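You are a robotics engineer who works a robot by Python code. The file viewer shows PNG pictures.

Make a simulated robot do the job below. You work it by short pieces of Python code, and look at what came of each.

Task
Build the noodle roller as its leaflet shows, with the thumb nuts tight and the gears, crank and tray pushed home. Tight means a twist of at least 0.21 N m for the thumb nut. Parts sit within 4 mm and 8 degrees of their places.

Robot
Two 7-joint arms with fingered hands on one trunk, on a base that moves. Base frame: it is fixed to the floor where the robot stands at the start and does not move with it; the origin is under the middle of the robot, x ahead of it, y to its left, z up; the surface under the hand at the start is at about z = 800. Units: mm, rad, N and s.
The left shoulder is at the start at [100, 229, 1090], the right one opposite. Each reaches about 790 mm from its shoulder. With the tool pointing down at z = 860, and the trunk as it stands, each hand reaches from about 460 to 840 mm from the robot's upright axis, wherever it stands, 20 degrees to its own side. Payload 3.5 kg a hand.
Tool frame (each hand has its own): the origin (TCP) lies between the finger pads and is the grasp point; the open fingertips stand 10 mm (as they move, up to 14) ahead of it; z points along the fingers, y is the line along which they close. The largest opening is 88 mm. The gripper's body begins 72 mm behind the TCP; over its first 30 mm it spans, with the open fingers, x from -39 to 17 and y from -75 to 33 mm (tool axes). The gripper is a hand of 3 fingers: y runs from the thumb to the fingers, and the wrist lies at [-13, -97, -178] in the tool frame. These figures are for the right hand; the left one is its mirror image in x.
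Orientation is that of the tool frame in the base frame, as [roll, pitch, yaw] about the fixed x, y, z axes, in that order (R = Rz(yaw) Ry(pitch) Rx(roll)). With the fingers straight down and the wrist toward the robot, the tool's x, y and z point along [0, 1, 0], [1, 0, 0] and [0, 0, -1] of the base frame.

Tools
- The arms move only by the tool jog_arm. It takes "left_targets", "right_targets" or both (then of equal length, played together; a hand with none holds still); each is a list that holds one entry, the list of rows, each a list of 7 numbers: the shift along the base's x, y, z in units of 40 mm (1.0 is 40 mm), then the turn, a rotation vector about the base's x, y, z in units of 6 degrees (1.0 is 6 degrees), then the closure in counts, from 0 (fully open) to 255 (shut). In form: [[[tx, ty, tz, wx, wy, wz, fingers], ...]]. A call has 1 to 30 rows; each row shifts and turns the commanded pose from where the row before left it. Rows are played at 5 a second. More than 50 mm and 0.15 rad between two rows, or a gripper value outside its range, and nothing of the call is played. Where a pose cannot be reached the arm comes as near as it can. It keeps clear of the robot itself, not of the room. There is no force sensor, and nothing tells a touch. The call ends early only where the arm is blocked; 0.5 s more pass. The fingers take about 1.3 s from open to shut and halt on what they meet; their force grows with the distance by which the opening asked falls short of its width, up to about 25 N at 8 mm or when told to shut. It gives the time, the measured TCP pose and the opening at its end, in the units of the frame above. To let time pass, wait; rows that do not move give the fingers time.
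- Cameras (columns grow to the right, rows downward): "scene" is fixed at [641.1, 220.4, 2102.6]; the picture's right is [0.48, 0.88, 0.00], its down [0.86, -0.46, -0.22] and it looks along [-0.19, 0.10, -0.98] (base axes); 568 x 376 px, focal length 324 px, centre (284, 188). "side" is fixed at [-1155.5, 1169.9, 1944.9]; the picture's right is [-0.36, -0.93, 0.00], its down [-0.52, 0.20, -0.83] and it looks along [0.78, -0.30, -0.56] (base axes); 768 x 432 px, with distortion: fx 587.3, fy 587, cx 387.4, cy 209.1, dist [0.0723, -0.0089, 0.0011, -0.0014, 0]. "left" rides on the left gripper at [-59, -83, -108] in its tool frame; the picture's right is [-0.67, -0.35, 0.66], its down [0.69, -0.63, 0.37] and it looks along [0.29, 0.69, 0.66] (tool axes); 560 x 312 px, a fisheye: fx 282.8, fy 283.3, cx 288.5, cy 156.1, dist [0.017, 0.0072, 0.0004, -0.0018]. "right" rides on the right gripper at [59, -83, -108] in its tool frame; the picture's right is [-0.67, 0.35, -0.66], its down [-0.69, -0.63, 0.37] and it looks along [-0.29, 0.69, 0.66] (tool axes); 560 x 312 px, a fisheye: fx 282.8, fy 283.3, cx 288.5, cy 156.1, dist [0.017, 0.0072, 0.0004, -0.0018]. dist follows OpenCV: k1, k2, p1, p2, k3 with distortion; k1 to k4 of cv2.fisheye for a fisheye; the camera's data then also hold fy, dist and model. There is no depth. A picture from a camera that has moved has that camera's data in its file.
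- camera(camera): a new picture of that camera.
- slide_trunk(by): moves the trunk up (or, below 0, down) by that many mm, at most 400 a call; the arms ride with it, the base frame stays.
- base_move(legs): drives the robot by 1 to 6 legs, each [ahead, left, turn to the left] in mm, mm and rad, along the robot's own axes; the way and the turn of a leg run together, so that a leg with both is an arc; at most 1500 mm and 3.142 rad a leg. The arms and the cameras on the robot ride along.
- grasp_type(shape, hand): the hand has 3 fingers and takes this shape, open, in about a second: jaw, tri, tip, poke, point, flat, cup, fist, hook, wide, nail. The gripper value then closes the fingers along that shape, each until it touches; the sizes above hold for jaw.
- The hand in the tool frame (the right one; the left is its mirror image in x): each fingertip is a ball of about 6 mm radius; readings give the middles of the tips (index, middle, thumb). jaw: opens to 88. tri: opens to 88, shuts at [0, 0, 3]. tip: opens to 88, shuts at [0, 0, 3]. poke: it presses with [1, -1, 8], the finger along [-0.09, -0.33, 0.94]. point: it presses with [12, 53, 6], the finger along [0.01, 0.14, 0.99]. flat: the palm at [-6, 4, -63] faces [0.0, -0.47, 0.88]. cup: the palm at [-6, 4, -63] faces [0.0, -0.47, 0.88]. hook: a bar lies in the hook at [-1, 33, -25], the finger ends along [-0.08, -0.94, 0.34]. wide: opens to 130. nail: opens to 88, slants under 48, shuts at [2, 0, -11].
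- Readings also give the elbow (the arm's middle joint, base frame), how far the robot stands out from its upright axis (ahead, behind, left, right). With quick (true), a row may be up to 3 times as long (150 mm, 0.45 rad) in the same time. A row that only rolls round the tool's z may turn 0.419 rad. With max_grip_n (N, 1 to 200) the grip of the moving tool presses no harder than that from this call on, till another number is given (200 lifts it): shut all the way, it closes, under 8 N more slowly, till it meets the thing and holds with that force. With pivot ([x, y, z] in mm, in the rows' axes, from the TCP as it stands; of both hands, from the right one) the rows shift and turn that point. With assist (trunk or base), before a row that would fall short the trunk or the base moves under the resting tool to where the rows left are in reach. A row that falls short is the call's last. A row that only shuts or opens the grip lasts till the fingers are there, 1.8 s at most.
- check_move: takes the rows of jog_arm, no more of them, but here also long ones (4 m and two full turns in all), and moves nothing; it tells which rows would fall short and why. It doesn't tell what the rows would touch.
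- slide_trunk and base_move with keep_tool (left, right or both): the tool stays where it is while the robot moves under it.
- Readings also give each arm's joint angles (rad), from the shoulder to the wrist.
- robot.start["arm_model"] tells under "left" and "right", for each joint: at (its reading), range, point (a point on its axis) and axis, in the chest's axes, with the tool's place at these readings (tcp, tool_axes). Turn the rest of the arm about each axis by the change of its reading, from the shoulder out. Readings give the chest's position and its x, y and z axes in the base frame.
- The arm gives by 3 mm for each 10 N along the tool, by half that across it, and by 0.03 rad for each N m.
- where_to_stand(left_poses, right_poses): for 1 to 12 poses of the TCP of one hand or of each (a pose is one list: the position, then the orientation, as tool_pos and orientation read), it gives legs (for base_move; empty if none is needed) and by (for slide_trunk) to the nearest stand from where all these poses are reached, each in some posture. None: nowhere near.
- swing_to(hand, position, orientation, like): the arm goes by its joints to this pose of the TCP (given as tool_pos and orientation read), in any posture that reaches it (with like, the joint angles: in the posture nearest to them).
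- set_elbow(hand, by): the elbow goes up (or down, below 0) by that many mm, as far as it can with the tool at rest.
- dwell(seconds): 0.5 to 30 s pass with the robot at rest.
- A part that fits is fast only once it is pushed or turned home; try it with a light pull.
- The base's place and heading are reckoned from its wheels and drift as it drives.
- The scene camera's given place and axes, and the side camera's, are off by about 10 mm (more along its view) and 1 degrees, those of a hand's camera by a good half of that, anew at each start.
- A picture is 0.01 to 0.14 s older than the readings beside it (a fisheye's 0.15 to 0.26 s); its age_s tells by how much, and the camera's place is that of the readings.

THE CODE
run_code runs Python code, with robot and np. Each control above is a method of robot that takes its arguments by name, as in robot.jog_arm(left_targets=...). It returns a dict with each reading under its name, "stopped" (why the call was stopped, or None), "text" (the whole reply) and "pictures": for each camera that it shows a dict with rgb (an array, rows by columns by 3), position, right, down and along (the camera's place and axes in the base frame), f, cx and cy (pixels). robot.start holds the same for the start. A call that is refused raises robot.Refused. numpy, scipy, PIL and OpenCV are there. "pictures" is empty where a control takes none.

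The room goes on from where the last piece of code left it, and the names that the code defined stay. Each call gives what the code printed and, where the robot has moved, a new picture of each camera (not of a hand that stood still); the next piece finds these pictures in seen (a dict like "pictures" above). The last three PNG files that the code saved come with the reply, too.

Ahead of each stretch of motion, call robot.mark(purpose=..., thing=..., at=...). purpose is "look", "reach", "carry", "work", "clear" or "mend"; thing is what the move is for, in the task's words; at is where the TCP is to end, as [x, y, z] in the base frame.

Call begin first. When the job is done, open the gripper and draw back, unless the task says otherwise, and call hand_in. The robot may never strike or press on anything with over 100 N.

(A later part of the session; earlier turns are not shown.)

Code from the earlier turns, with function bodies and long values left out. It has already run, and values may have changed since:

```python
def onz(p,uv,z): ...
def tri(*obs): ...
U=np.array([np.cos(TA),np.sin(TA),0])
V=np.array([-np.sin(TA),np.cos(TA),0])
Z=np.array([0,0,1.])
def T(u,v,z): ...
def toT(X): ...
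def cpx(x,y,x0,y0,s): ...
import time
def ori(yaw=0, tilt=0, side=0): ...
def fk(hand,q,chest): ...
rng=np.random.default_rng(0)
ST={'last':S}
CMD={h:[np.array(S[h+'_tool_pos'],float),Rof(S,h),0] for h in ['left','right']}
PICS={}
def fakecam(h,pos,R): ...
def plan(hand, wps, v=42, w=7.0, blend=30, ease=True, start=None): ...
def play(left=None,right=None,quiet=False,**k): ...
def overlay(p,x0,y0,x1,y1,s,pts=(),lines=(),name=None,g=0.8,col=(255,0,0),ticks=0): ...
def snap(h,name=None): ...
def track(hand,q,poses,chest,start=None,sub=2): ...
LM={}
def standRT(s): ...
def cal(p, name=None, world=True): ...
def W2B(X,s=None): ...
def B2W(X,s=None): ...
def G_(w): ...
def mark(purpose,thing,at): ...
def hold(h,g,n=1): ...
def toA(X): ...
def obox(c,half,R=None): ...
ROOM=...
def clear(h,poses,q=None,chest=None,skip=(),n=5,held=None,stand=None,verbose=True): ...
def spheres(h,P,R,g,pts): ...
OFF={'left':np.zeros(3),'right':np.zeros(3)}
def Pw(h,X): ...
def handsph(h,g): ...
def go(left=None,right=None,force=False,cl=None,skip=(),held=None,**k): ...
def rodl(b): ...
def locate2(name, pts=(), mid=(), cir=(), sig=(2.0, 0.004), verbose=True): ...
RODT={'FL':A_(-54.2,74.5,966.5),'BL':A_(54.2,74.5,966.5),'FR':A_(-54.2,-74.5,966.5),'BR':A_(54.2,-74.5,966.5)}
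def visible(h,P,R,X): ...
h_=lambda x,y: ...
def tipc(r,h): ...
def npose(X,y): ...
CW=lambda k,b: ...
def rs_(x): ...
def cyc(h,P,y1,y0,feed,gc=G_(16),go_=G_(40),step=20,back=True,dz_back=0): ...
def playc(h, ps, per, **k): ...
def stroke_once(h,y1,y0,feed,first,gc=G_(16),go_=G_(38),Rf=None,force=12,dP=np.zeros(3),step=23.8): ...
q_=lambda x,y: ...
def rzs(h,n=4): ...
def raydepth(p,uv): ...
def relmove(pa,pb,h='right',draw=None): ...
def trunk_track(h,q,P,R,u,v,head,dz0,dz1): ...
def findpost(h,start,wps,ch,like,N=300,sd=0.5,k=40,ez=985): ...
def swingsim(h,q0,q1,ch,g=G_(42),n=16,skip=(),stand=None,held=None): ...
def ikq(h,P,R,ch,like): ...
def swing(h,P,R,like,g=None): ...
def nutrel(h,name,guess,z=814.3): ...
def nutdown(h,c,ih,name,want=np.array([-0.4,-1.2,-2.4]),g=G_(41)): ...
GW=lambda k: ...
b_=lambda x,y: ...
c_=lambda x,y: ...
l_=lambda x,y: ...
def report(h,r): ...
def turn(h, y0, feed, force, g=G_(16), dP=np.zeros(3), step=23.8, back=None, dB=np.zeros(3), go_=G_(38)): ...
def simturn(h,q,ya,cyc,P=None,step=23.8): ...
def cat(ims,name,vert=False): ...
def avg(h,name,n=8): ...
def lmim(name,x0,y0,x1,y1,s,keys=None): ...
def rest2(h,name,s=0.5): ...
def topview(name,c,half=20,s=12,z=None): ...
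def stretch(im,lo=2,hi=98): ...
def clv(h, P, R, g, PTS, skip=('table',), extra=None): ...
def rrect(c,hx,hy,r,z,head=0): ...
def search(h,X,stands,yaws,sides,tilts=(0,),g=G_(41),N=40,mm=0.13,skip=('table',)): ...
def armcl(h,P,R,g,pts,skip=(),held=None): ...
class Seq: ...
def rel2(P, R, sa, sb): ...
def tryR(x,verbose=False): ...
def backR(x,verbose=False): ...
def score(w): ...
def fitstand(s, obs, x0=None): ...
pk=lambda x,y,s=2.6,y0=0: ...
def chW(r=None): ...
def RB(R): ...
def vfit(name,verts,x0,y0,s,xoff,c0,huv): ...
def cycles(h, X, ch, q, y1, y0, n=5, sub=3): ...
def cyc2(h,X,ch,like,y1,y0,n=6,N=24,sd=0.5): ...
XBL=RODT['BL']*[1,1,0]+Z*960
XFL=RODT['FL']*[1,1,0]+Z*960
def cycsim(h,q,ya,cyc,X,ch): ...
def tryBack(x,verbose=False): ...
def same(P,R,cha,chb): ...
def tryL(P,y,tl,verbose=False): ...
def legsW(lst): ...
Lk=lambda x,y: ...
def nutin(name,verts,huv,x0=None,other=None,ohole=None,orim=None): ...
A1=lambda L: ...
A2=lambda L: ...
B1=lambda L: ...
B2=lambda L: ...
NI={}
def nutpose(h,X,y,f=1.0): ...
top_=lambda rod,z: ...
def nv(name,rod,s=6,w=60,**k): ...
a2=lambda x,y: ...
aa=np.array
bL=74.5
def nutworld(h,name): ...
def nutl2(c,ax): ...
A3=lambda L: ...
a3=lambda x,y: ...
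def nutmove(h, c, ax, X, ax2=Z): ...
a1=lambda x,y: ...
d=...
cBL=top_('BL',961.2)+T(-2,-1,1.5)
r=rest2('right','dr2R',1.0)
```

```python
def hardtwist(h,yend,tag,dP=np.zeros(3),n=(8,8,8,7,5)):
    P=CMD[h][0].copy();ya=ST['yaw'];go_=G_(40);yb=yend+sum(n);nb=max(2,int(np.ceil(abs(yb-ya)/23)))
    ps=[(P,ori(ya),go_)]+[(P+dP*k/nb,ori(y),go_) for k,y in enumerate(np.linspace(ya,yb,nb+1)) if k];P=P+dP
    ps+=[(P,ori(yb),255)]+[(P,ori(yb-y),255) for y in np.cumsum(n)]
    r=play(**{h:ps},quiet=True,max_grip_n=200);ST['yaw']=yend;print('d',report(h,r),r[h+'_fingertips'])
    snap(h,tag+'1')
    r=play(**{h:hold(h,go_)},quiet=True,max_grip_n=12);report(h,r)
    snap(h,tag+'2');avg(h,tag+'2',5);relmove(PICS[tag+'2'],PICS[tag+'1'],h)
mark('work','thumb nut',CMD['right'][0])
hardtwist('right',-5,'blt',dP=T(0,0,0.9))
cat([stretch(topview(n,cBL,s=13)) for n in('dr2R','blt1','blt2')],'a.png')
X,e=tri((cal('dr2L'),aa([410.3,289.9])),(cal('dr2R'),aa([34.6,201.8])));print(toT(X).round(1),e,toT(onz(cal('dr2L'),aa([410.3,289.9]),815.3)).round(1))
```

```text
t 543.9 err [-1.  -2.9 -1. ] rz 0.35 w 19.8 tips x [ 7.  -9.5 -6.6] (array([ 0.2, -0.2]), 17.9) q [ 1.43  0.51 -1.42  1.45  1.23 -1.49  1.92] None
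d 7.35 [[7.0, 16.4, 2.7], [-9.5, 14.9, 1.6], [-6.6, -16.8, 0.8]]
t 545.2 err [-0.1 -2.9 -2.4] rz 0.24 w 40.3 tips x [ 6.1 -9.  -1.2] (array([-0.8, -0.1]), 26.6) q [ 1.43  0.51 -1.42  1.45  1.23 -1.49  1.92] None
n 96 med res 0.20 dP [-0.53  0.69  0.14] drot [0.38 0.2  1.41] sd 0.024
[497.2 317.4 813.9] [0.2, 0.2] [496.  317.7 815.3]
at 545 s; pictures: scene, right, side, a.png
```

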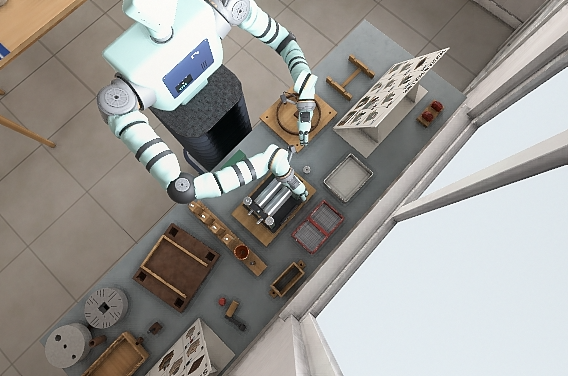

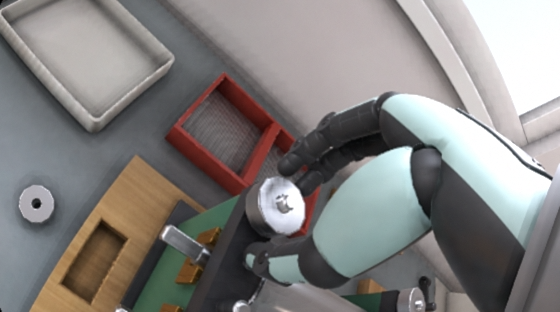

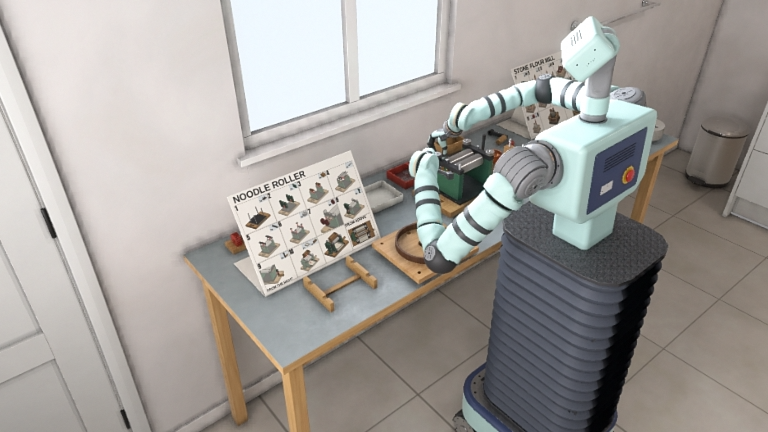

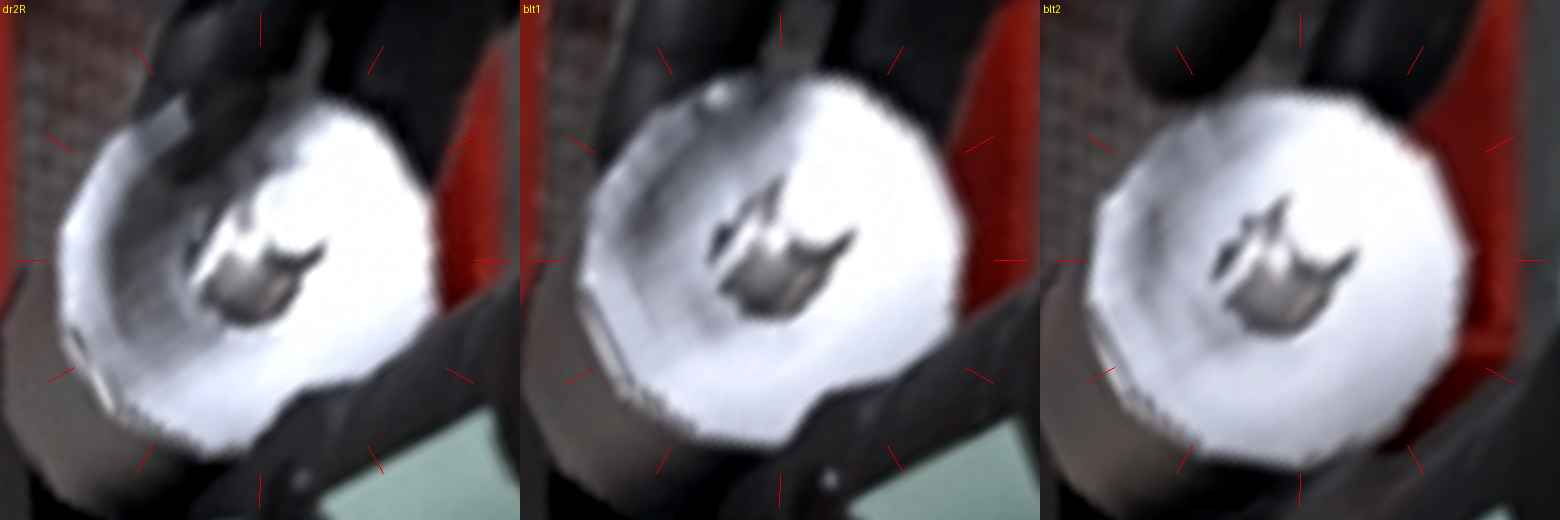

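```python
ROOM['nutBL']=obox(top_('BL',953.5),[14,14,7.5]);r=ST['last'];chw=chW()
def Wp(h): return [B2W(CMD[h][0]),standRT(ST['stand'])[0]@CMD[h][1],CMD[h][2]]
class SeqW(Seq):
    def __init__(o,h,ch=None,q=None):
        o.h=h;o.q=np.array(ST['last'][h+'_joint angles'] if q is None else q);o.ch=ch or chW();o.log=[];o.g=CMD[h][2]
        o.P,o.R=Wp(h)[:2] if q is None else fk(h,o.q,o.ch)[:2]
    def jog(o,wps,skip=(),verbose=True,**k):
        ps=plan(o.h,wps,start=[o.P,o.R,o.g],**k);tr=track(o.h,o.q,ps,o.ch);o.q=tr[-1][0];o.P,o.R,o.g=ps[-1]
        o._note('jog',[(t[0],p[0],p[1],p[2],t[1],t[2]) for t,p in zip(tr,ps)],skip,verbose);return o
nF=T(497,317.5,813)
for yw in(-45,-20,0):
    b=SeqW('left').jog([(nF+Z*70,ori(yw),G_(41)),(nF,None,None)],skip=('table',))
    b.jog([(nF+Z*60,None,G_(20)),(T(470,290,990),ori(-20),None),(XFL+Z*48+V*15,ori(-8),None),(XFL+Z*33,ori(0),None),(XFL+Z*8,ori(0),None)],skip=('table','rod-5474','capL'))
    c=cycsim('left',b.q,0,[(0,-145)]+[(15,-145)]*9,XFL,chw);print(c[:4])
SP=[spheres('left',XFL+Z*dz_,ori(y),G_(40),pts+Z*dz_) for y,pts in c[4][::6] for dz_ in(0,33)];SX=np.vstack([s[1] for s in SP]);SR=np.concatenate([s[2] for s in SP])
tg=np.array([XFL+Z*dz_+e for dz_ in(-10,35) for e in(U*15,-U*15)]);out=[];t0=time.time()
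while time.time()-t0<25:
    P=T(rng.uniform(420,600),rng.uniform(-40,140),rng.uniform(995,1060));y=rng.uniform(70,130);tl=rng.uniform(0,40);R=ori(y,tl,0)
    ok,d,uv=visible('right',P,R,tg)
    if not ok: continue
    n,X,r_=handsph('right',G_(40));X=np.vstack([X@R.T+P,P+R@np.array([-13,-97,-178])]);r_=np.r_[r_,45]
    g=(np.linalg.norm(X[:,None]-SX[None,::2],axis=2)-r_[:,None]-SR[None,::2]).min()
    if g<40: continue
    cpos=toT(XFL-fakecam('right',P,R)['position']);az=np.degrees(np.arctan2(cpos[1],cpos[0]))
    out.append((round(d+abs(az-120)*1.5),round(d),round(az),P,round(y),round(tl),round(g),uv.round(0)))
out.sort(key=lambda a:a[0]);k=0
for o in out[:40]:
    a=SeqW('right').jog([(XBL+Z*45,None,None),(o[3],ori(o[4],o[5]),None)],verbose=False,skip=('nutBL','capL','rod5474','pinL','rollR','rollR2'));w=a.worst()
    if w[0]>0.25 and w[1]<1 and w[3][0]>20 and w[2]>60: print(o[:3],toT(o[3]).round(0),o[4:],w);k+=1
    if k>5: break
```

```text
left jog n 7 marg (0.48, 4) err 0.0 cg 101 [('wood', (3, 'fing', 6)), ('mill', (46, 'thumb', 6)), ('tray', (51, 'fing', 6))] q [ 0.59  0.38 -0.54  1.37  1.07 -1.19  0.07] elb [187. 536. 995.] tcp [497. 318. 813.]
left jog n 10 marg (0.44, 2) err 0.0 cg 101 [('wood', (13, 'fing', 0)), ('rollF', (23, 'fing', 9)), ('rollF2', (23, 'fing', 9))] q [ 0.76  0.07 -0.68  1.78  0.83 -2.26  1.69] elb [ 218.  432. 1007.] tcp [438. 200. 968.]
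(np.float64(0.1), 61, np.float64(0.1), array([ 1.5 ,  0.32, -1.44,  0.91,  2.77, -1.75, -1.24]))
left jog n 9 marg (0.45, 4) err 0.0 cg 102 [('wood', (15, 'fing', 8)), ('mill', (41, 'thumb', 8)), ('tray', (42, 'fing', 8))] q [ 0.51  0.26 -0.48  1.47  0.65 -1.3   0.61] elb [163. 508. 972.] tcp [497. 318. 813.]
left jog n 10 marg (0.28, 2) err 0.0 cg 101 [('wood', (21, 'fing', 0)), ('rollF', (23, 'fing', 9)), ('rollF2', (23, 'fing', 9))] q [ 0.65 -0.08 -0.55  1.77  0.63 -2.23  1.48] elb [186. 396. 988.] tcp [438. 200. 968.]
(np.float64(0.14), 54, np.float64(0.1), array([ 1.47,  0.32, -1.38,  0.91,  2.72, -1.78, -1.21]))
left jog n 11 marg (0.44, 4) err 0.1 cg 102 [('wood', (27, 'fing', 10)), ('frameL', (29, 'cam', 10)), ('capL', (29, 'cam', 9))] q [ 0.47  0.12 -0.42  1.48  0.36 -1.44  0.98] elb [151. 470. 960.] tcp [497. 318. 813.]
left jog n 10 marg (0.17, 2) err 0.0 cg 98 [('rollF', (23, 'fing', 9)), ('rollF2', (23, 'fing', 9)), ('pinL', (25, 'fing', 9))] q [ 0.59 -0.2  -0.46  1.77  0.46 -2.18  1.31] elb [164. 369. 982.] tcp [438. 200. 968.]
(np.float64(0.16), 48, np.float64(0.1), array([ 1.41,  0.3 , -1.25,  0.91,  2.62, -1.86, -1.13]))
(214, 193, 106) [ 561.  140. 1010.] (71, 5, 45, array([103.,  57.])) (0.77, np.float64(0.0036042818233152835), np.float64(98.18974610882312), (42, 'frameL', 'thumb'))
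(228, 197, 100) [ 563.  130. 1011.] (72, 31, 65, array([85., 68.])) (0.4, np.float64(0.06142124318301699), np.float64(99.80289599894238), (42, 'frameL', 'thumb'))
(229, 211, 108) [ 579.  137. 1033.] (71, 18, 63, array([61., 75.])) (0.61, np.float64(0.008837100954503076), np.float64(98.73352730998059), (41, 'frameL', 'thumb'))
(230, 186, 91) [ 535.  136. 1003.] (71, 24, 46, array([127.,  83.])) (0.56, np.float64(0.046500980789471624), np.float64(100.0182727686376), (41, 'frameL', 'thumb'))
(230, 200, 101) [ 560.  134. 1014.] (75, 30, 58, array([92., 77.])) (0.38, np.float64(0.03660577631813184), np.float64(99.1034571229044), (41, 'frameL', 'thumb'))
(230, 197, 98) [ 545.  138. 1009.] (78, 31, 48, array([118.,  89.])) (0.34, np.float64(0.031474925903743685), np.float64(98.78669078943669), (41, 'frameL', 'thumb'))
at 545 s; pictures: none, as the robot has not moved
```

```python
PRo,RRo=T(563,128,1012),ori(72,22)
pR=plan('right',[(CMD['right'][0]+Z*42,None,None),(W2B(PRo),RB(RRo),None)],v=22,w=7)
CMD['left'][2]=255
pL=plan('left',[(W2B(nF+Z*95+U*-12),RB(ori(-24,8)),G_(41)),(Pw('left',nF+Z*32),RB(ori(-15)),G_(41))],v=22,w=5)
pL=[(P,R,G_(41)) for P,R,g in pL]
mark('mend','thumb nut',pL[-1][0])
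r=go(left=pL,right=pR,cl=10,skip=('nutBL','capL','rod5474','pinL','rollR','rollR2'),max_grip_n=10)
rest2('left','nFa');snap('right','nFaR');avg('left','nFa',5)
cF_,ihF=nutrel('left','nFa',T(497,317.5,815),z=815.3)
stretch(overlay(cal('nFa'),280,160,360,240,10,ticks=10,pts=[cF_])).save('a.png')
```

```text
left ok rows 10 min margin 0.45 j4 row 0 err 0.0 camgap 102 max dq 0.10 elbow zmin 968 end elb [161. 496. 968.] q [ 0.5   0.21 -0.41  1.57  0.62 -1.46  0.72]
  clear: [('wood', (26, 'fing', 9)), ('table', (35, 'fing', 9)), ('mill', (49, 'thumb', 9)), ('tray', (56, 'fing', 9))]
right ok rows 15 min margin 0.53 j5 row 14 err 0.0 camgap 100 max dq 0.38 elbow zmin 1156 end elb [ 277. -167. 1156.] q [ 1.12  0.8  -0.97  1.25  2.33 -0.93 -0.75]
  clear: [('frameL', (30, 'thumb', 0)), ('rollF', (44, 'thumb', 0)), ('rollF2', (49, 'thumb', 0)), ('nutBR', (49, 'thumb', 14))]
t 549.4 stopped None base [-95.9, 197.7, 0.333] chest [-100.2, 191.8, 1228.2]
left T [494.8 312.6 845.9] err [ 0.2 -3.1  1.4] rot err [0.19 0.04 0.12] w 39.2 elb [159. 494. 968.] q [ 0.5   0.22 -0.42  1.59  0.62 -1.48  0.75]
right T [ 559.3  122.  1009.5] err [-0.9 -1.7 -2.5] rot err [0.11 0.21 0.16] w 40.4 elb [ 271. -174. 1155.] q [ 1.11  0.81 -0.97  1.26  2.33 -0.93 -0.74]
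left settled [495.9 317.8 847.8] err [-0.7 -1.7  3.3] [0.32 0.06 0.07]
nFa hole [317.1 201.6] 121 world [498.4 318.5 815.3] in hand [ 1.2  2.3 32.5]
at 550 s; pictures: scene, right, left, side, a.png
```

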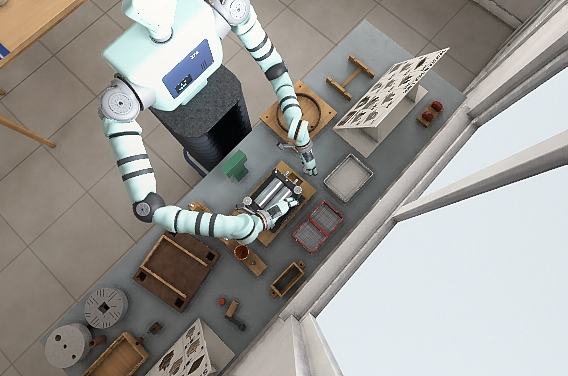

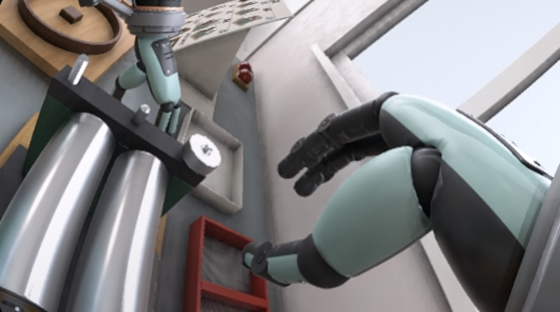

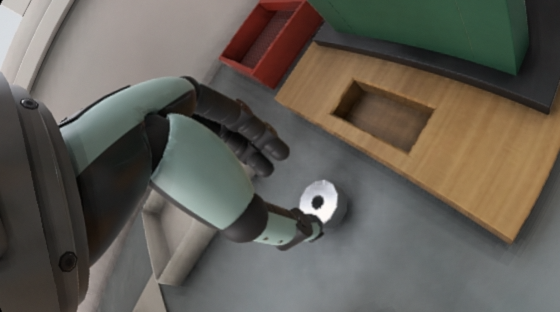

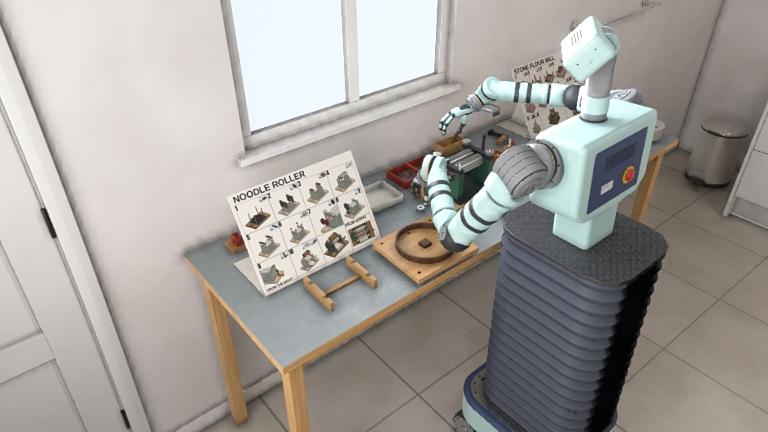

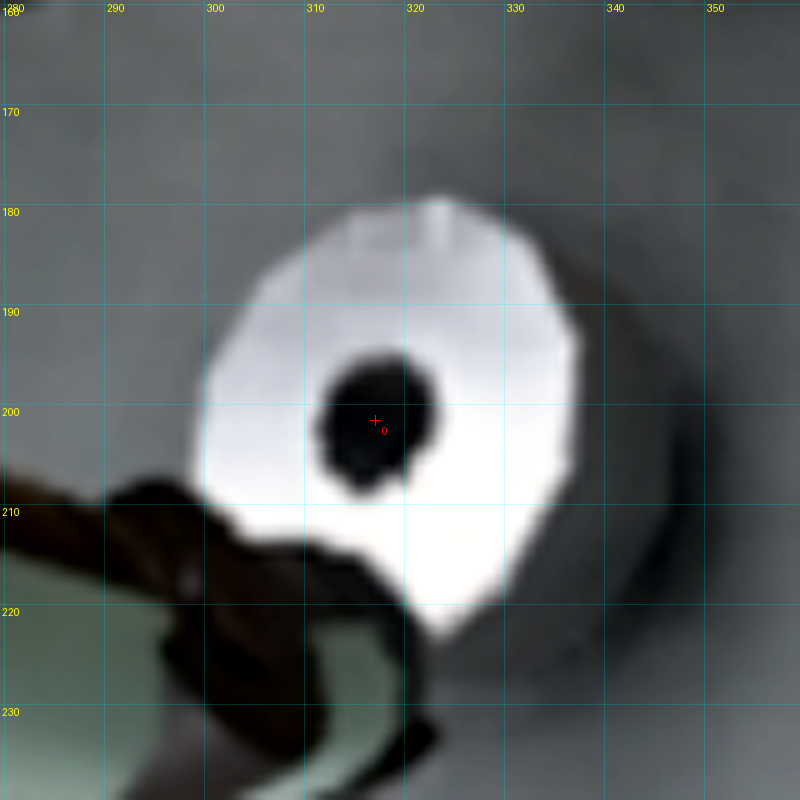

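```python
c2,i2=vfit('nFa',[(443,195),(533,238),(583,340),(572,468),(510,585),(352,212),(262,275),(203,378),(190,485)],280,160,10,0,cF_,np.array([317.1,201.6]))
ih=(i2+ihF)/2;w_=np.array([0.8,-1.0,-2.6]);P,R0,g=CMD['left'];tg=P+R0@(ih-w_);print(ih.round(1),toT(B2W(tg)).round(1))
mark('mend','thumb nut',tg)
ps=plan('left',[(tg+Z*10,R0,G_(41)),(tg,R0,G_(41))],v=16,blend=5);clear('left',ps,skip=('table',));play(left=ps)
rest2('left','nFb');avg('left','nFb',5);cF_,ihF=nutrel('left','nFb',cF_,z=815.3)
cat([stretch(overlay(cal(n),245,145,325,235,9,ticks=10)) for n in('nLc','nFb')],'a.png')
```

```text
nFa [498.6 318.5 814.8  22.5] rms 0.3 in hand [ 1.2  2.5 33. ]
[ 1.2  2.4 32.7] [499.9 319.  809.2]
  clear: [('wood', (18, 'fing', 3)), ('tray', (38, 'fing', 3)), ('mill', (43, 'thumb', 3)), ('ring', (53, 'wrist', 3)), ('frameL', (58, 'cam', 2))]
t 550.9 stopped None base [-95.9, 197.7, 0.333] chest [-100.2, 191.8, 1228.2]
left T [498.9 312.7 809.6] err [ 0.8 -2.5  0.4] rot err [0.19 0.04 0.12] w 38.9 elb [155. 493. 967.] q [ 0.49  0.22 -0.46  1.48  0.56 -1.33  0.7 ]
left settled [499.6 315.6 810.9] err [-0.3 -3.4  1.7] [ 0.19 -0.02  0.06]
nFb hole [281.2 188.7] 149 world [497.1 316.2 815.3] in hand [-0.  -2.6 -4.4]
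at 551 s; pictures: scene, left, side, a.png
```

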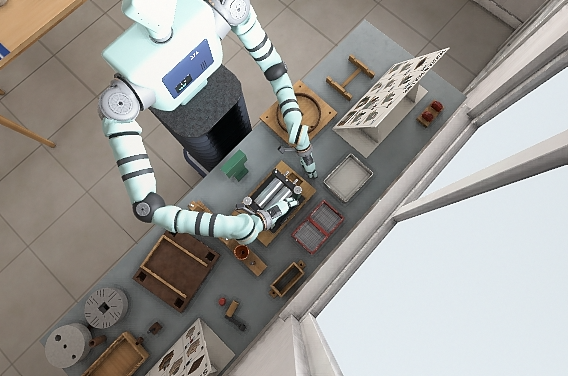

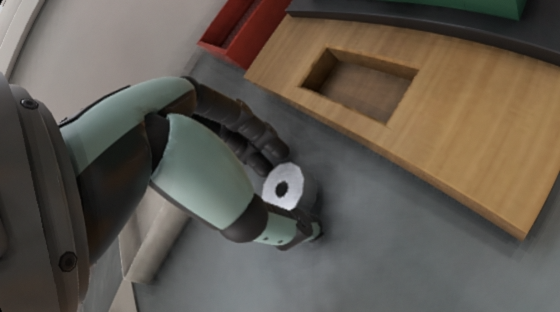

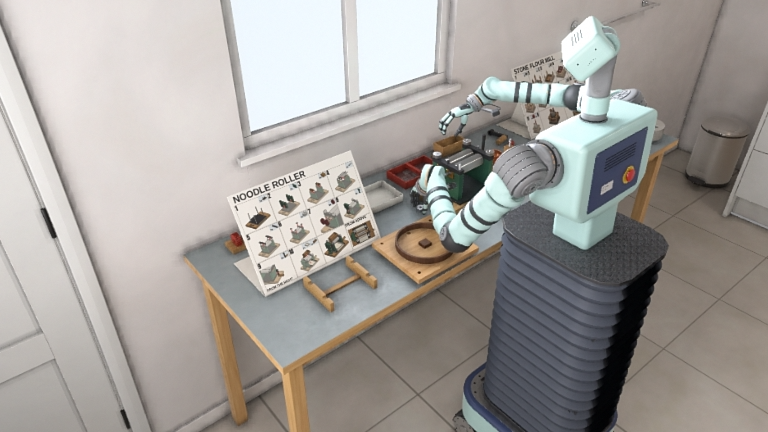

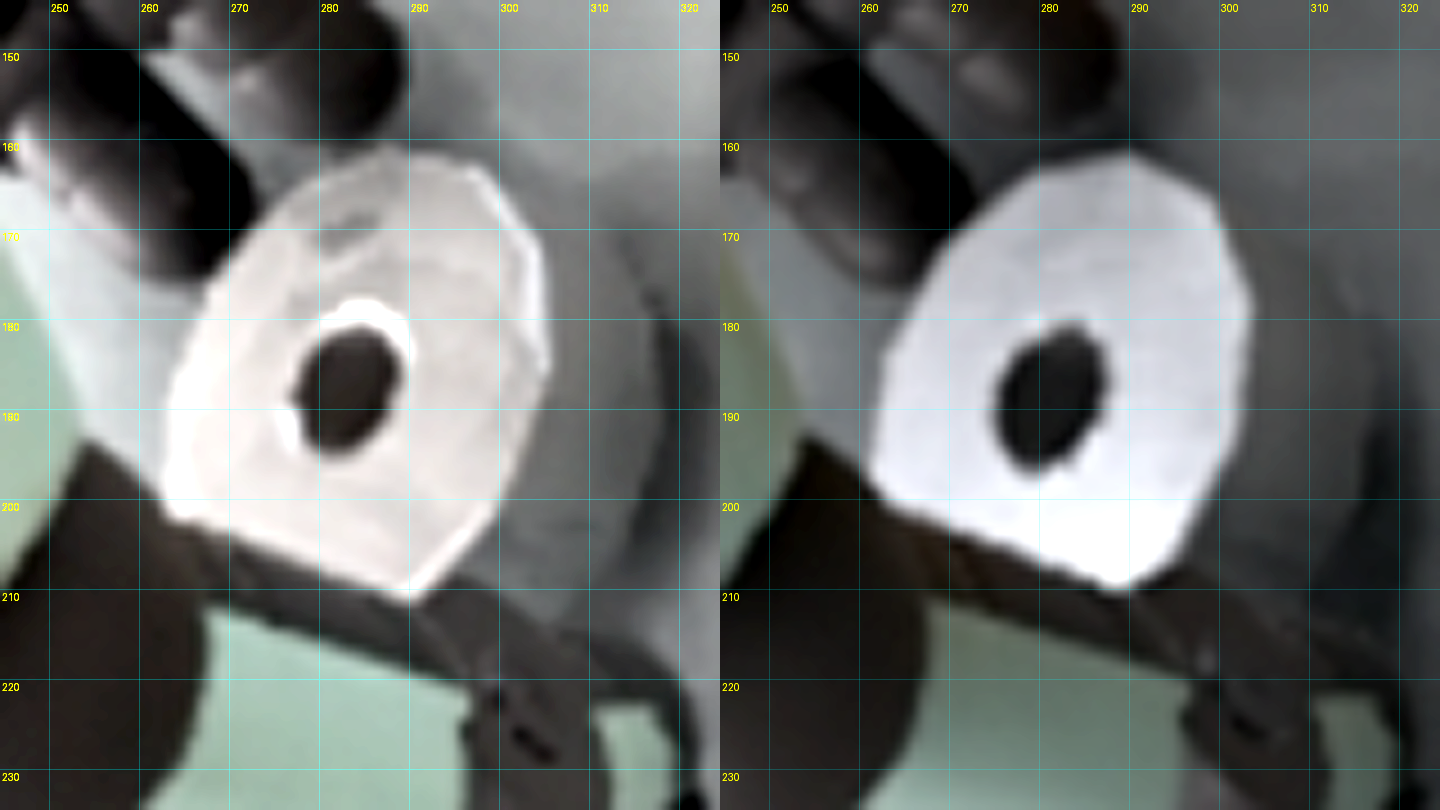

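```python
P,R0,g=CMD['left']
r=play(left=[(P+Z*0.6,R0,255)],max_grip_n=10,quiet=True);print(r['left_fingertips'],tipc(r,'left'))
mark('carry','thumb nut',W2B(XFL+Z*33))
r=play(left=plan('left',[(P+Z*32,R0,255)],v=10));print(r['left_fingertips'],tipc(r,'left'))
snap('left','nFc');avg('left','nFc',5)
cat([stretch(overlay(cal(n),245,145,325,235,9,ticks=10)) for n in('nLd','nFc')],'a.png')
```

```text
[[-4.9, 19.0, 3.6], [8.8, 18.9, 2.8], [0.5, -22.5, 3.2]] (array([ 1.8, -1.2]), 21.3)
t 553.4 stopped None base [-95.9, 197.7, 0.333] chest [-101.1, 190.8, 1228.1]
left T [498.3 313.3 840.7] err [ 0.3 -1.9 -0.5] rot err [0.12 0.   0.11] w 22.9 elb [163. 494. 970.] q [ 0.5   0.22 -0.42  1.56  0.61 -1.45  0.73]
[[-6.4, 16.9, 2.9], [9.8, 16.3, 3.6], [-0.3, -19.3, 3.0]] (array([ 1.1, -0.5]), 18.9)
at 553 s; pictures: scene, left, side, a.png
```

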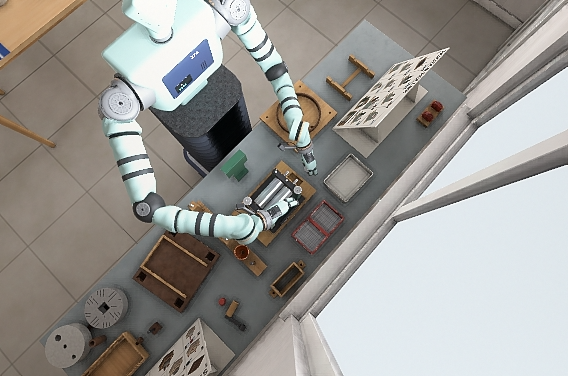

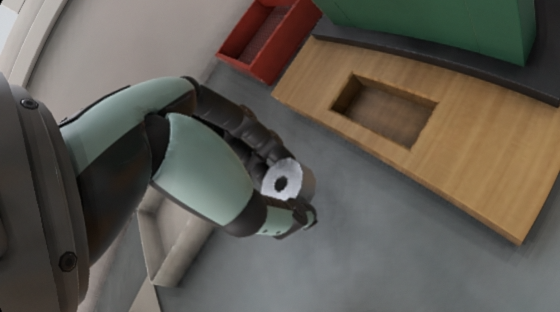

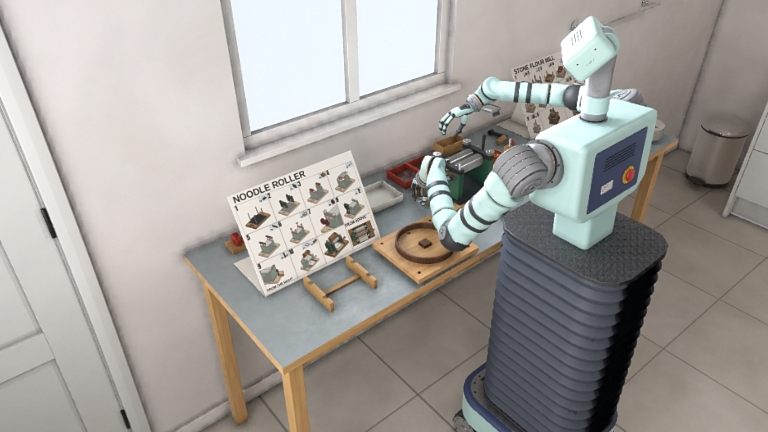

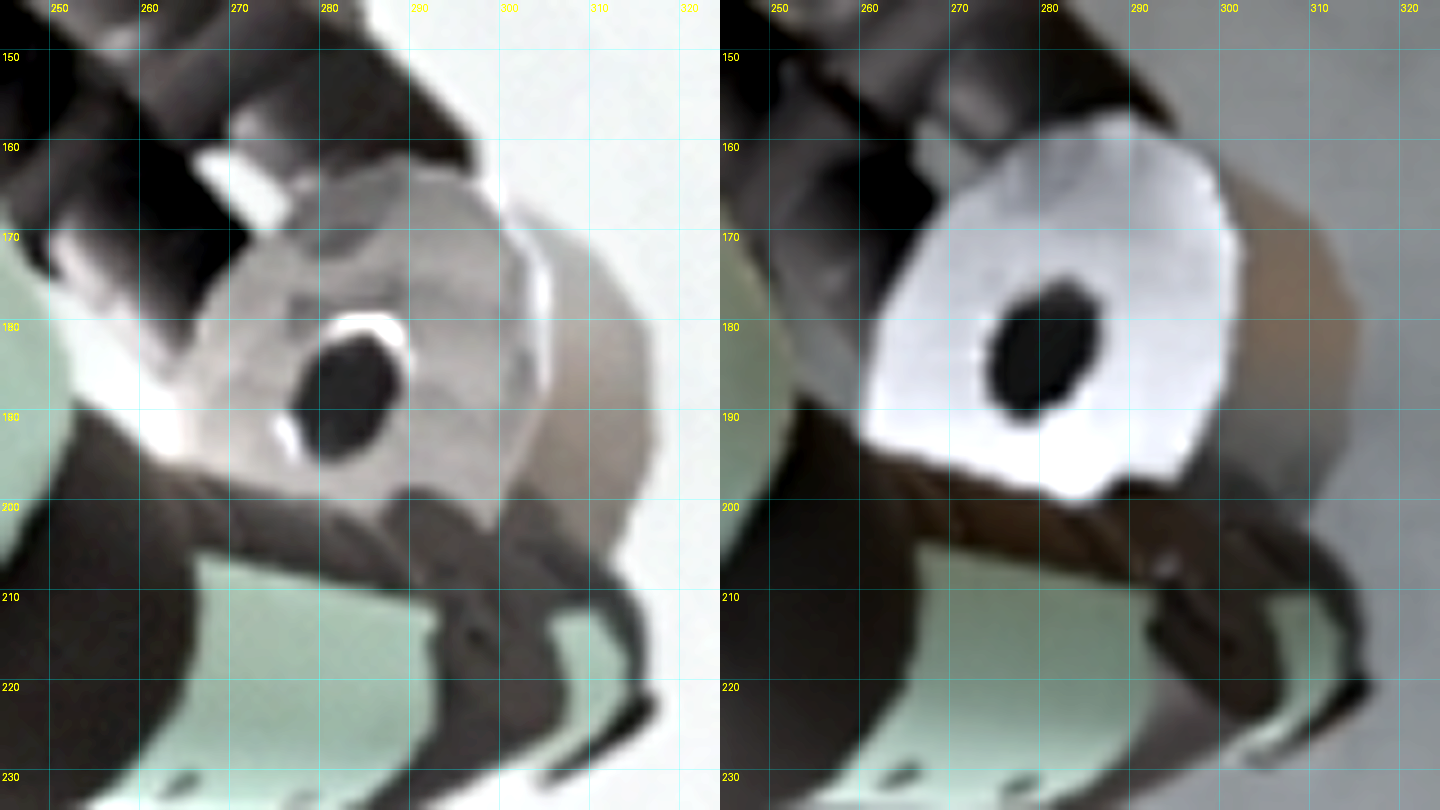

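```python
A4=lambda L:[cpx(x-720,y,245,145,9) for x,y in L]
NI['left']=nutin('nFc',A4([(1125,108),(1205,160),(1243,255),(1228,385),(1035,130),(940,205),(878,320),(860,430)]),np.array(A4([(1043,350)])[0]))
OFF['left']=T(1.0,-2.5,-0.5)
P1,R1=nutpose('left',T(478,295,975),-12);P2,R2=nutpose('left',top_('FL',1008)+V*25,-4);P3,R3=nutpose('left',top_('FL',992),0)
pL=plan('left',[(P1,R1,None),(P2,R2,None),(P3,R3,None)],v=26,blend=22)
r=go(left=pL,cl=10,held=np.array([[0,0,13.],[15,0,9],[-15,0,9],[0,15,9],[0,-15,9]]),skip=('rod-5474',))
rest2('left','fl1');snap('right','fl1R');avg('left','fl1',5);avg('right','fl1R',5)
cat([nv('fl1','FL',7,56),nv('fl1R','FL',8,49)],'a.png')
cat([lmim('fl1',0,0,560,312,2.6),lmim('fl1R',0,0,560,312,2.6)],'b.png',True)
```

```text
nFc in hand [-0.52  1.3  -3.72] ph 22 tilt [0.7 1. ] other off [0. 0. 0.] rms 0.29
left ok rows 11 min margin 0.21 j2 row 10 err 0.1 camgap 101 max dq 0.12 elbow zmin 970 end elb [170. 369. 985.] q [ 0.61 -0.19 -0.45  1.83  0.54 -2.26  1.36]
  clear: [('wood', (29, 'held', 0)), ('capL', (30, 'held', 10)), ('table', (42, 'held', 0)), ('pinL', (42, 'held', 10))]
t 556.1 stopped None base [-95.9, 197.7, 0.333] chest [-101.0, 190.5, 1228.4]
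left T [433.5 198.  988.3] err [ 0.  -1.9 -0.5] rot err [0.37 0.14 0.07] w 21.1 elb [ 240.  451. 1030.] q [ 0.85  0.16 -0.74  1.85  1.02 -2.34  1.88]
left settled [436.7 202.  989.1] err [ 0.8 -1.4  0.4] [0.32 0.1  0.02]
fl1 crop 255 140 7
fl1R crop 36 11 8
at 557 s; pictures: scene, left, side, a.png, b.png
```

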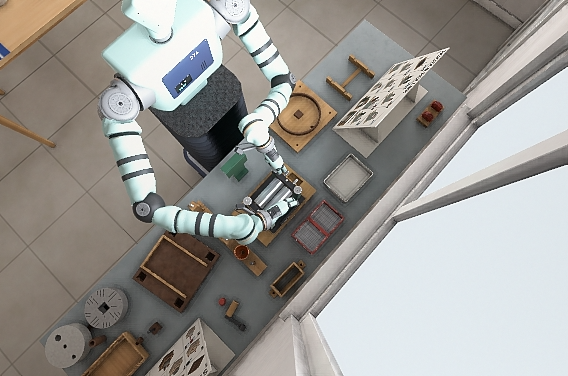

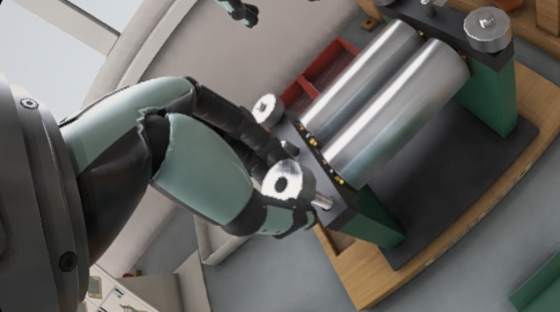

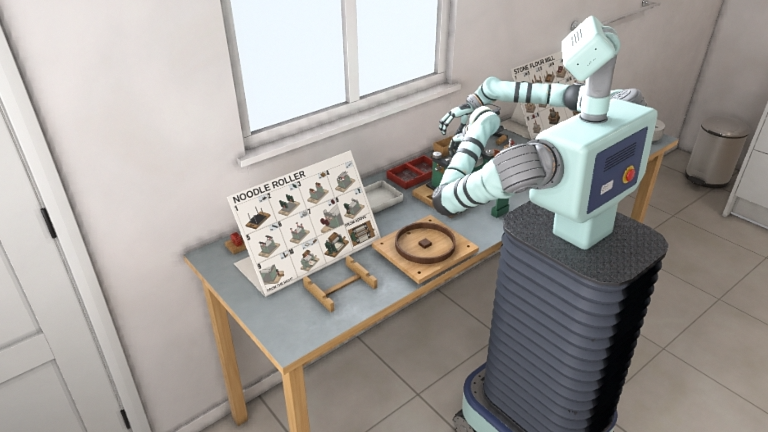

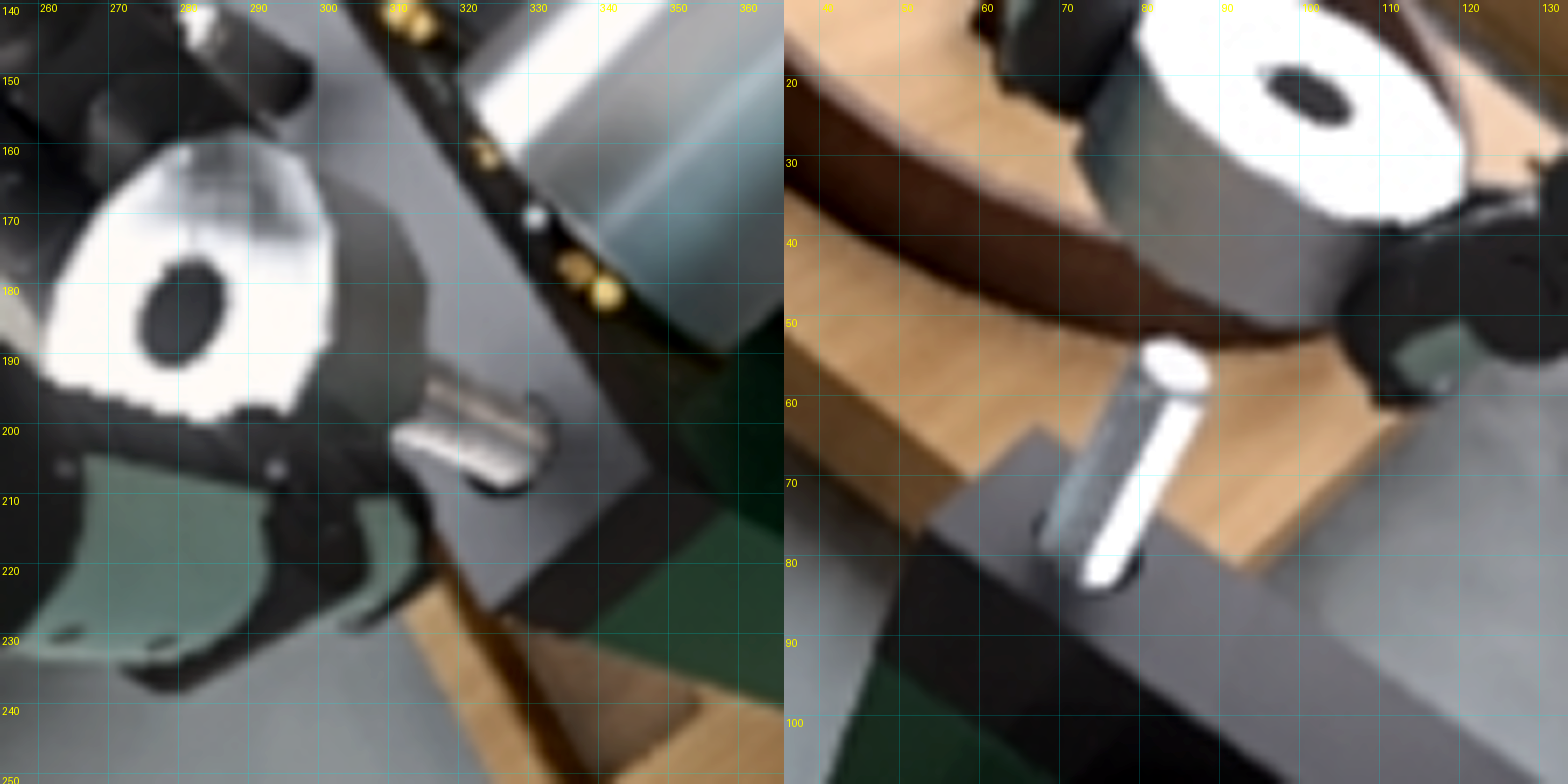

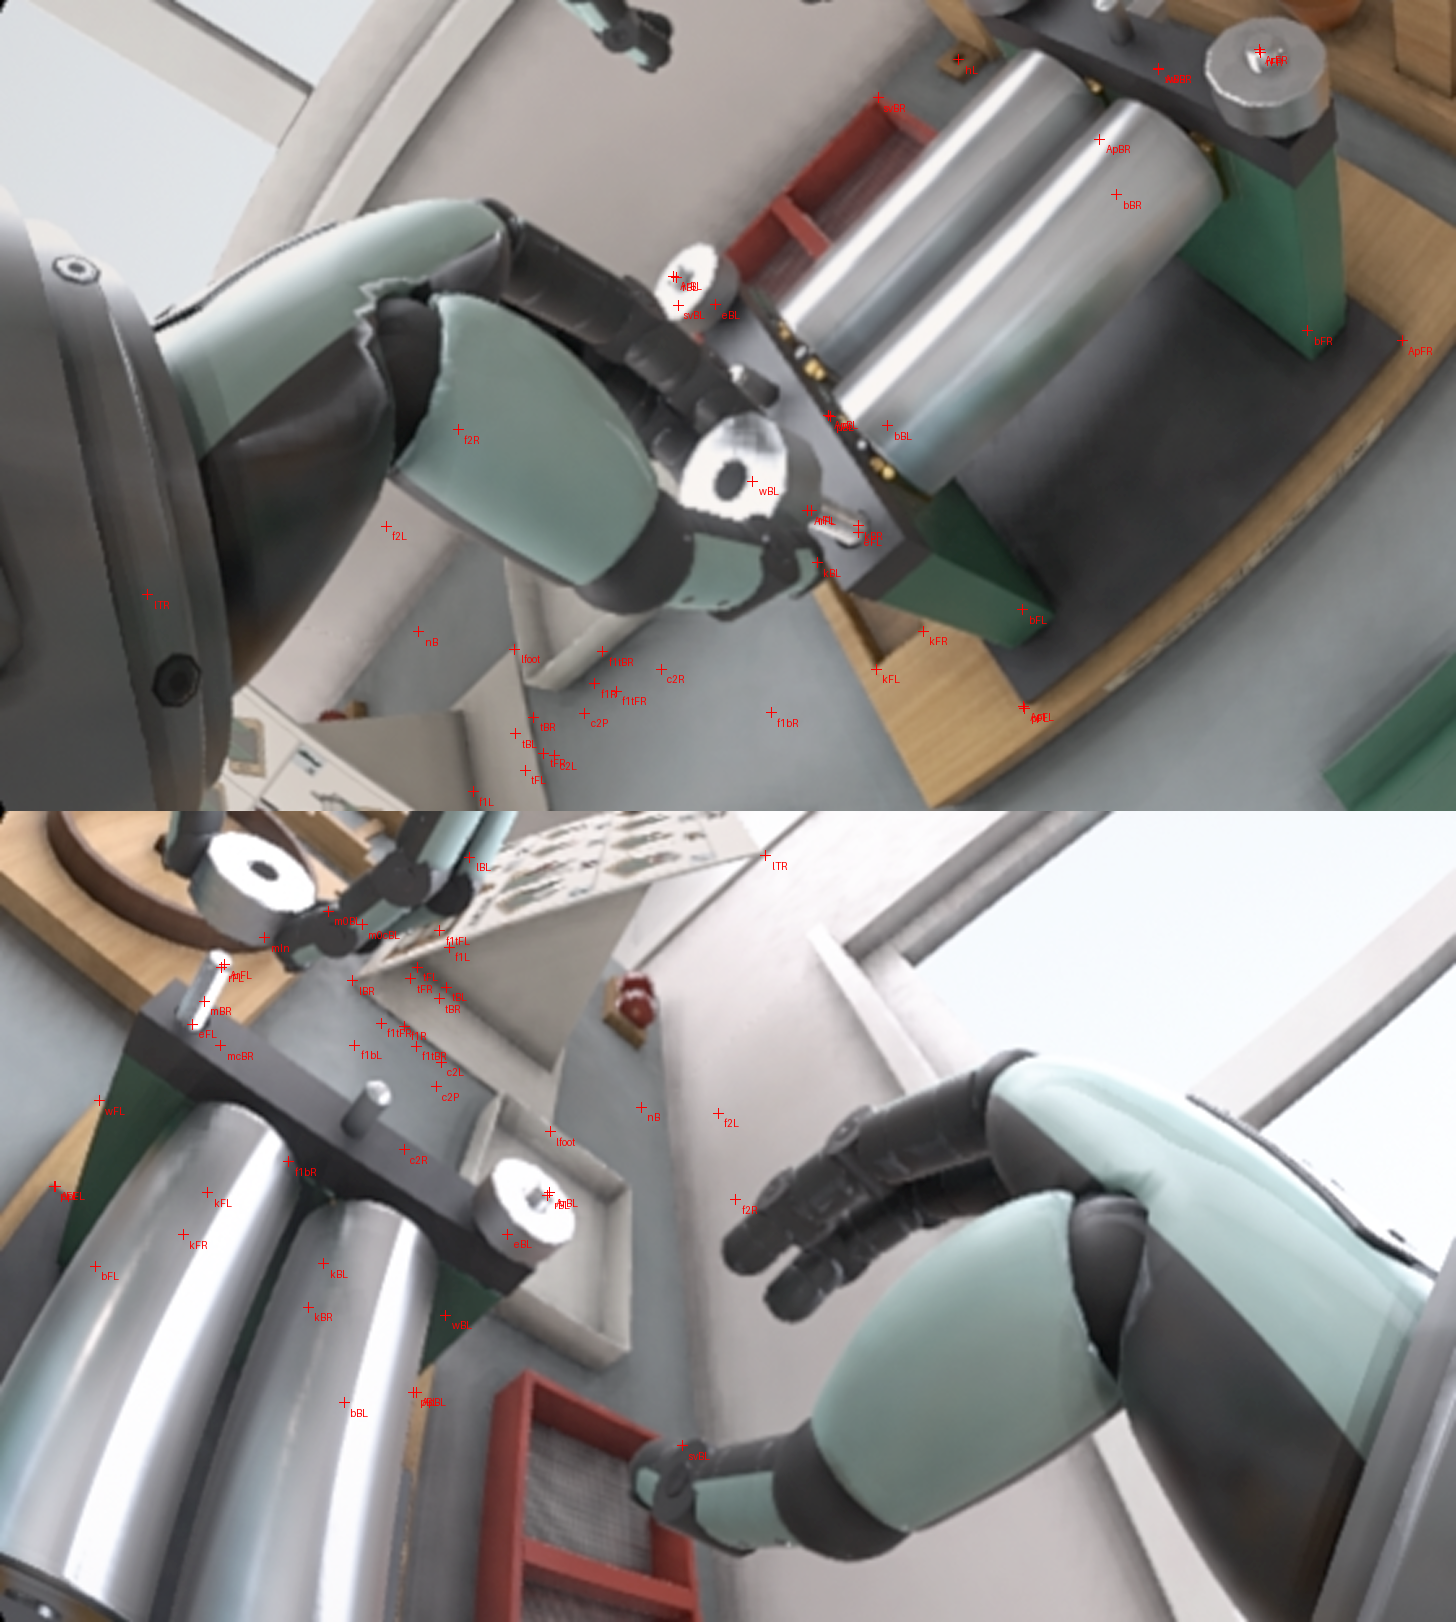

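```python
a1=lambda x,y:np.array(cpx(x,y,255,140,7));a2=lambda x,y:np.array(cpx(x-784,y,36,11,8))
locate2('fl1',pts=[(CW('FR',bL),a1(650,470),0.7),(CW('FL',bL),a1(485,612),0.7),(RODT['FR'],pk(1261,52),0.3),(LM['ApFR'],pk(1404,338),0.3),(LM['ApFL'],pk(1025,705),0.3),(LM['svBR'],pk(878,99),0.3),(LM['hL'],pk(959,60),0.3),(LM['kFL'],pk(876,668),0.3)],
 mid=[(a1(432,368),a1(392,440),RODT['FL'],Z),(a1(535,408),a1(495,488),RODT['FL'],Z)],sig=(3,0.005))
locate2('fl1R',pts=[(RODT['FL'],a2(1175,365),1),(CW('FL',bL),a2(1037,425),0.7),(CW('FR',bL),a2(925,520),0.7),(CW('pin',bL),Lk(378,1091),0.4),(RODT['BL'],Lk(543,1191),0.3),(LM['lBR'],Lk(354,977),0.3),(LM['lTR'],Lk(764,853),0.3)],
 mid=[(a2(1128,372),a2(1203,408),RODT['FL'],Z),(a2(1048,528),a2(1125,570),RODT['FL'],Z)],sig=(3,0.005))
X,e=tri((cal('fl1'),a1(182,312)),(cal('fl1R'),a2(1308,96)));print('tri',toA(X).round(2),e)
NI['left']=nutin('fl1',[a1(*z) for z in[(243,128),(305,170),(335,238),(330,345),(172,145),(100,205),(55,290),(42,372)]],a1(182,312),other='fl1R',ohole=a2(1308,96),orim=[a2(*z) for z in[(1137,35),(1172,105),(1250,170),(1335,215),(1410,227),(1468,190),(1468,130),(1425,60)]])
c,ax=nutworld('left','fl1');print('nut top',toA(c).round(2),'axis',np.degrees(toT(ax)[:2]).round(1),'bottom',toA(c-ax*15).round(2))
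cat([nv('fl1','FL',7,56,lines=nutl2(c,ax)+rodl(bL)),nv('fl1R','FL',8,49,lines=nutl2(c,ax)+rodl(bL))],'a.png')
```

```text
locate fl1 [-1.3 -0.8 -1.7] [-0.08  0.15 -0.2 ] [ 0.   0.3  0.5  0.1 -0.6 -0.6 -0.3  0.1 -0.5  0.   0.  -0.3  0.  -0.2 -0.3 -0.  -0.6  0.6]
locate fl1R [ 1.8 -1.2 -0.5] [ 0.08  0.09 -0.07] [ 0.6  0.  -0.2  0.1 -0.   0.3 -0.2  0.   0.2 -0.6 -0.1  0.   0.2  0.   0.1 -0.4]
tri [-56.5   75.11 992.03] [0.2, 0.2]
fl1 in hand [ 0.54  2.38 -2.06] ph 21 tilt [0.4 2.8] other off [-1.3 -2.3  3.3] rms 0.48
nut top [-54.48  76.22 989.81] axis [-0.4 -2.1] bottom [-54.37  76.77 974.82]
fl1 crop 253 138 7
fl1R crop 35 7 8
at 557 s; pictures: a.png
```

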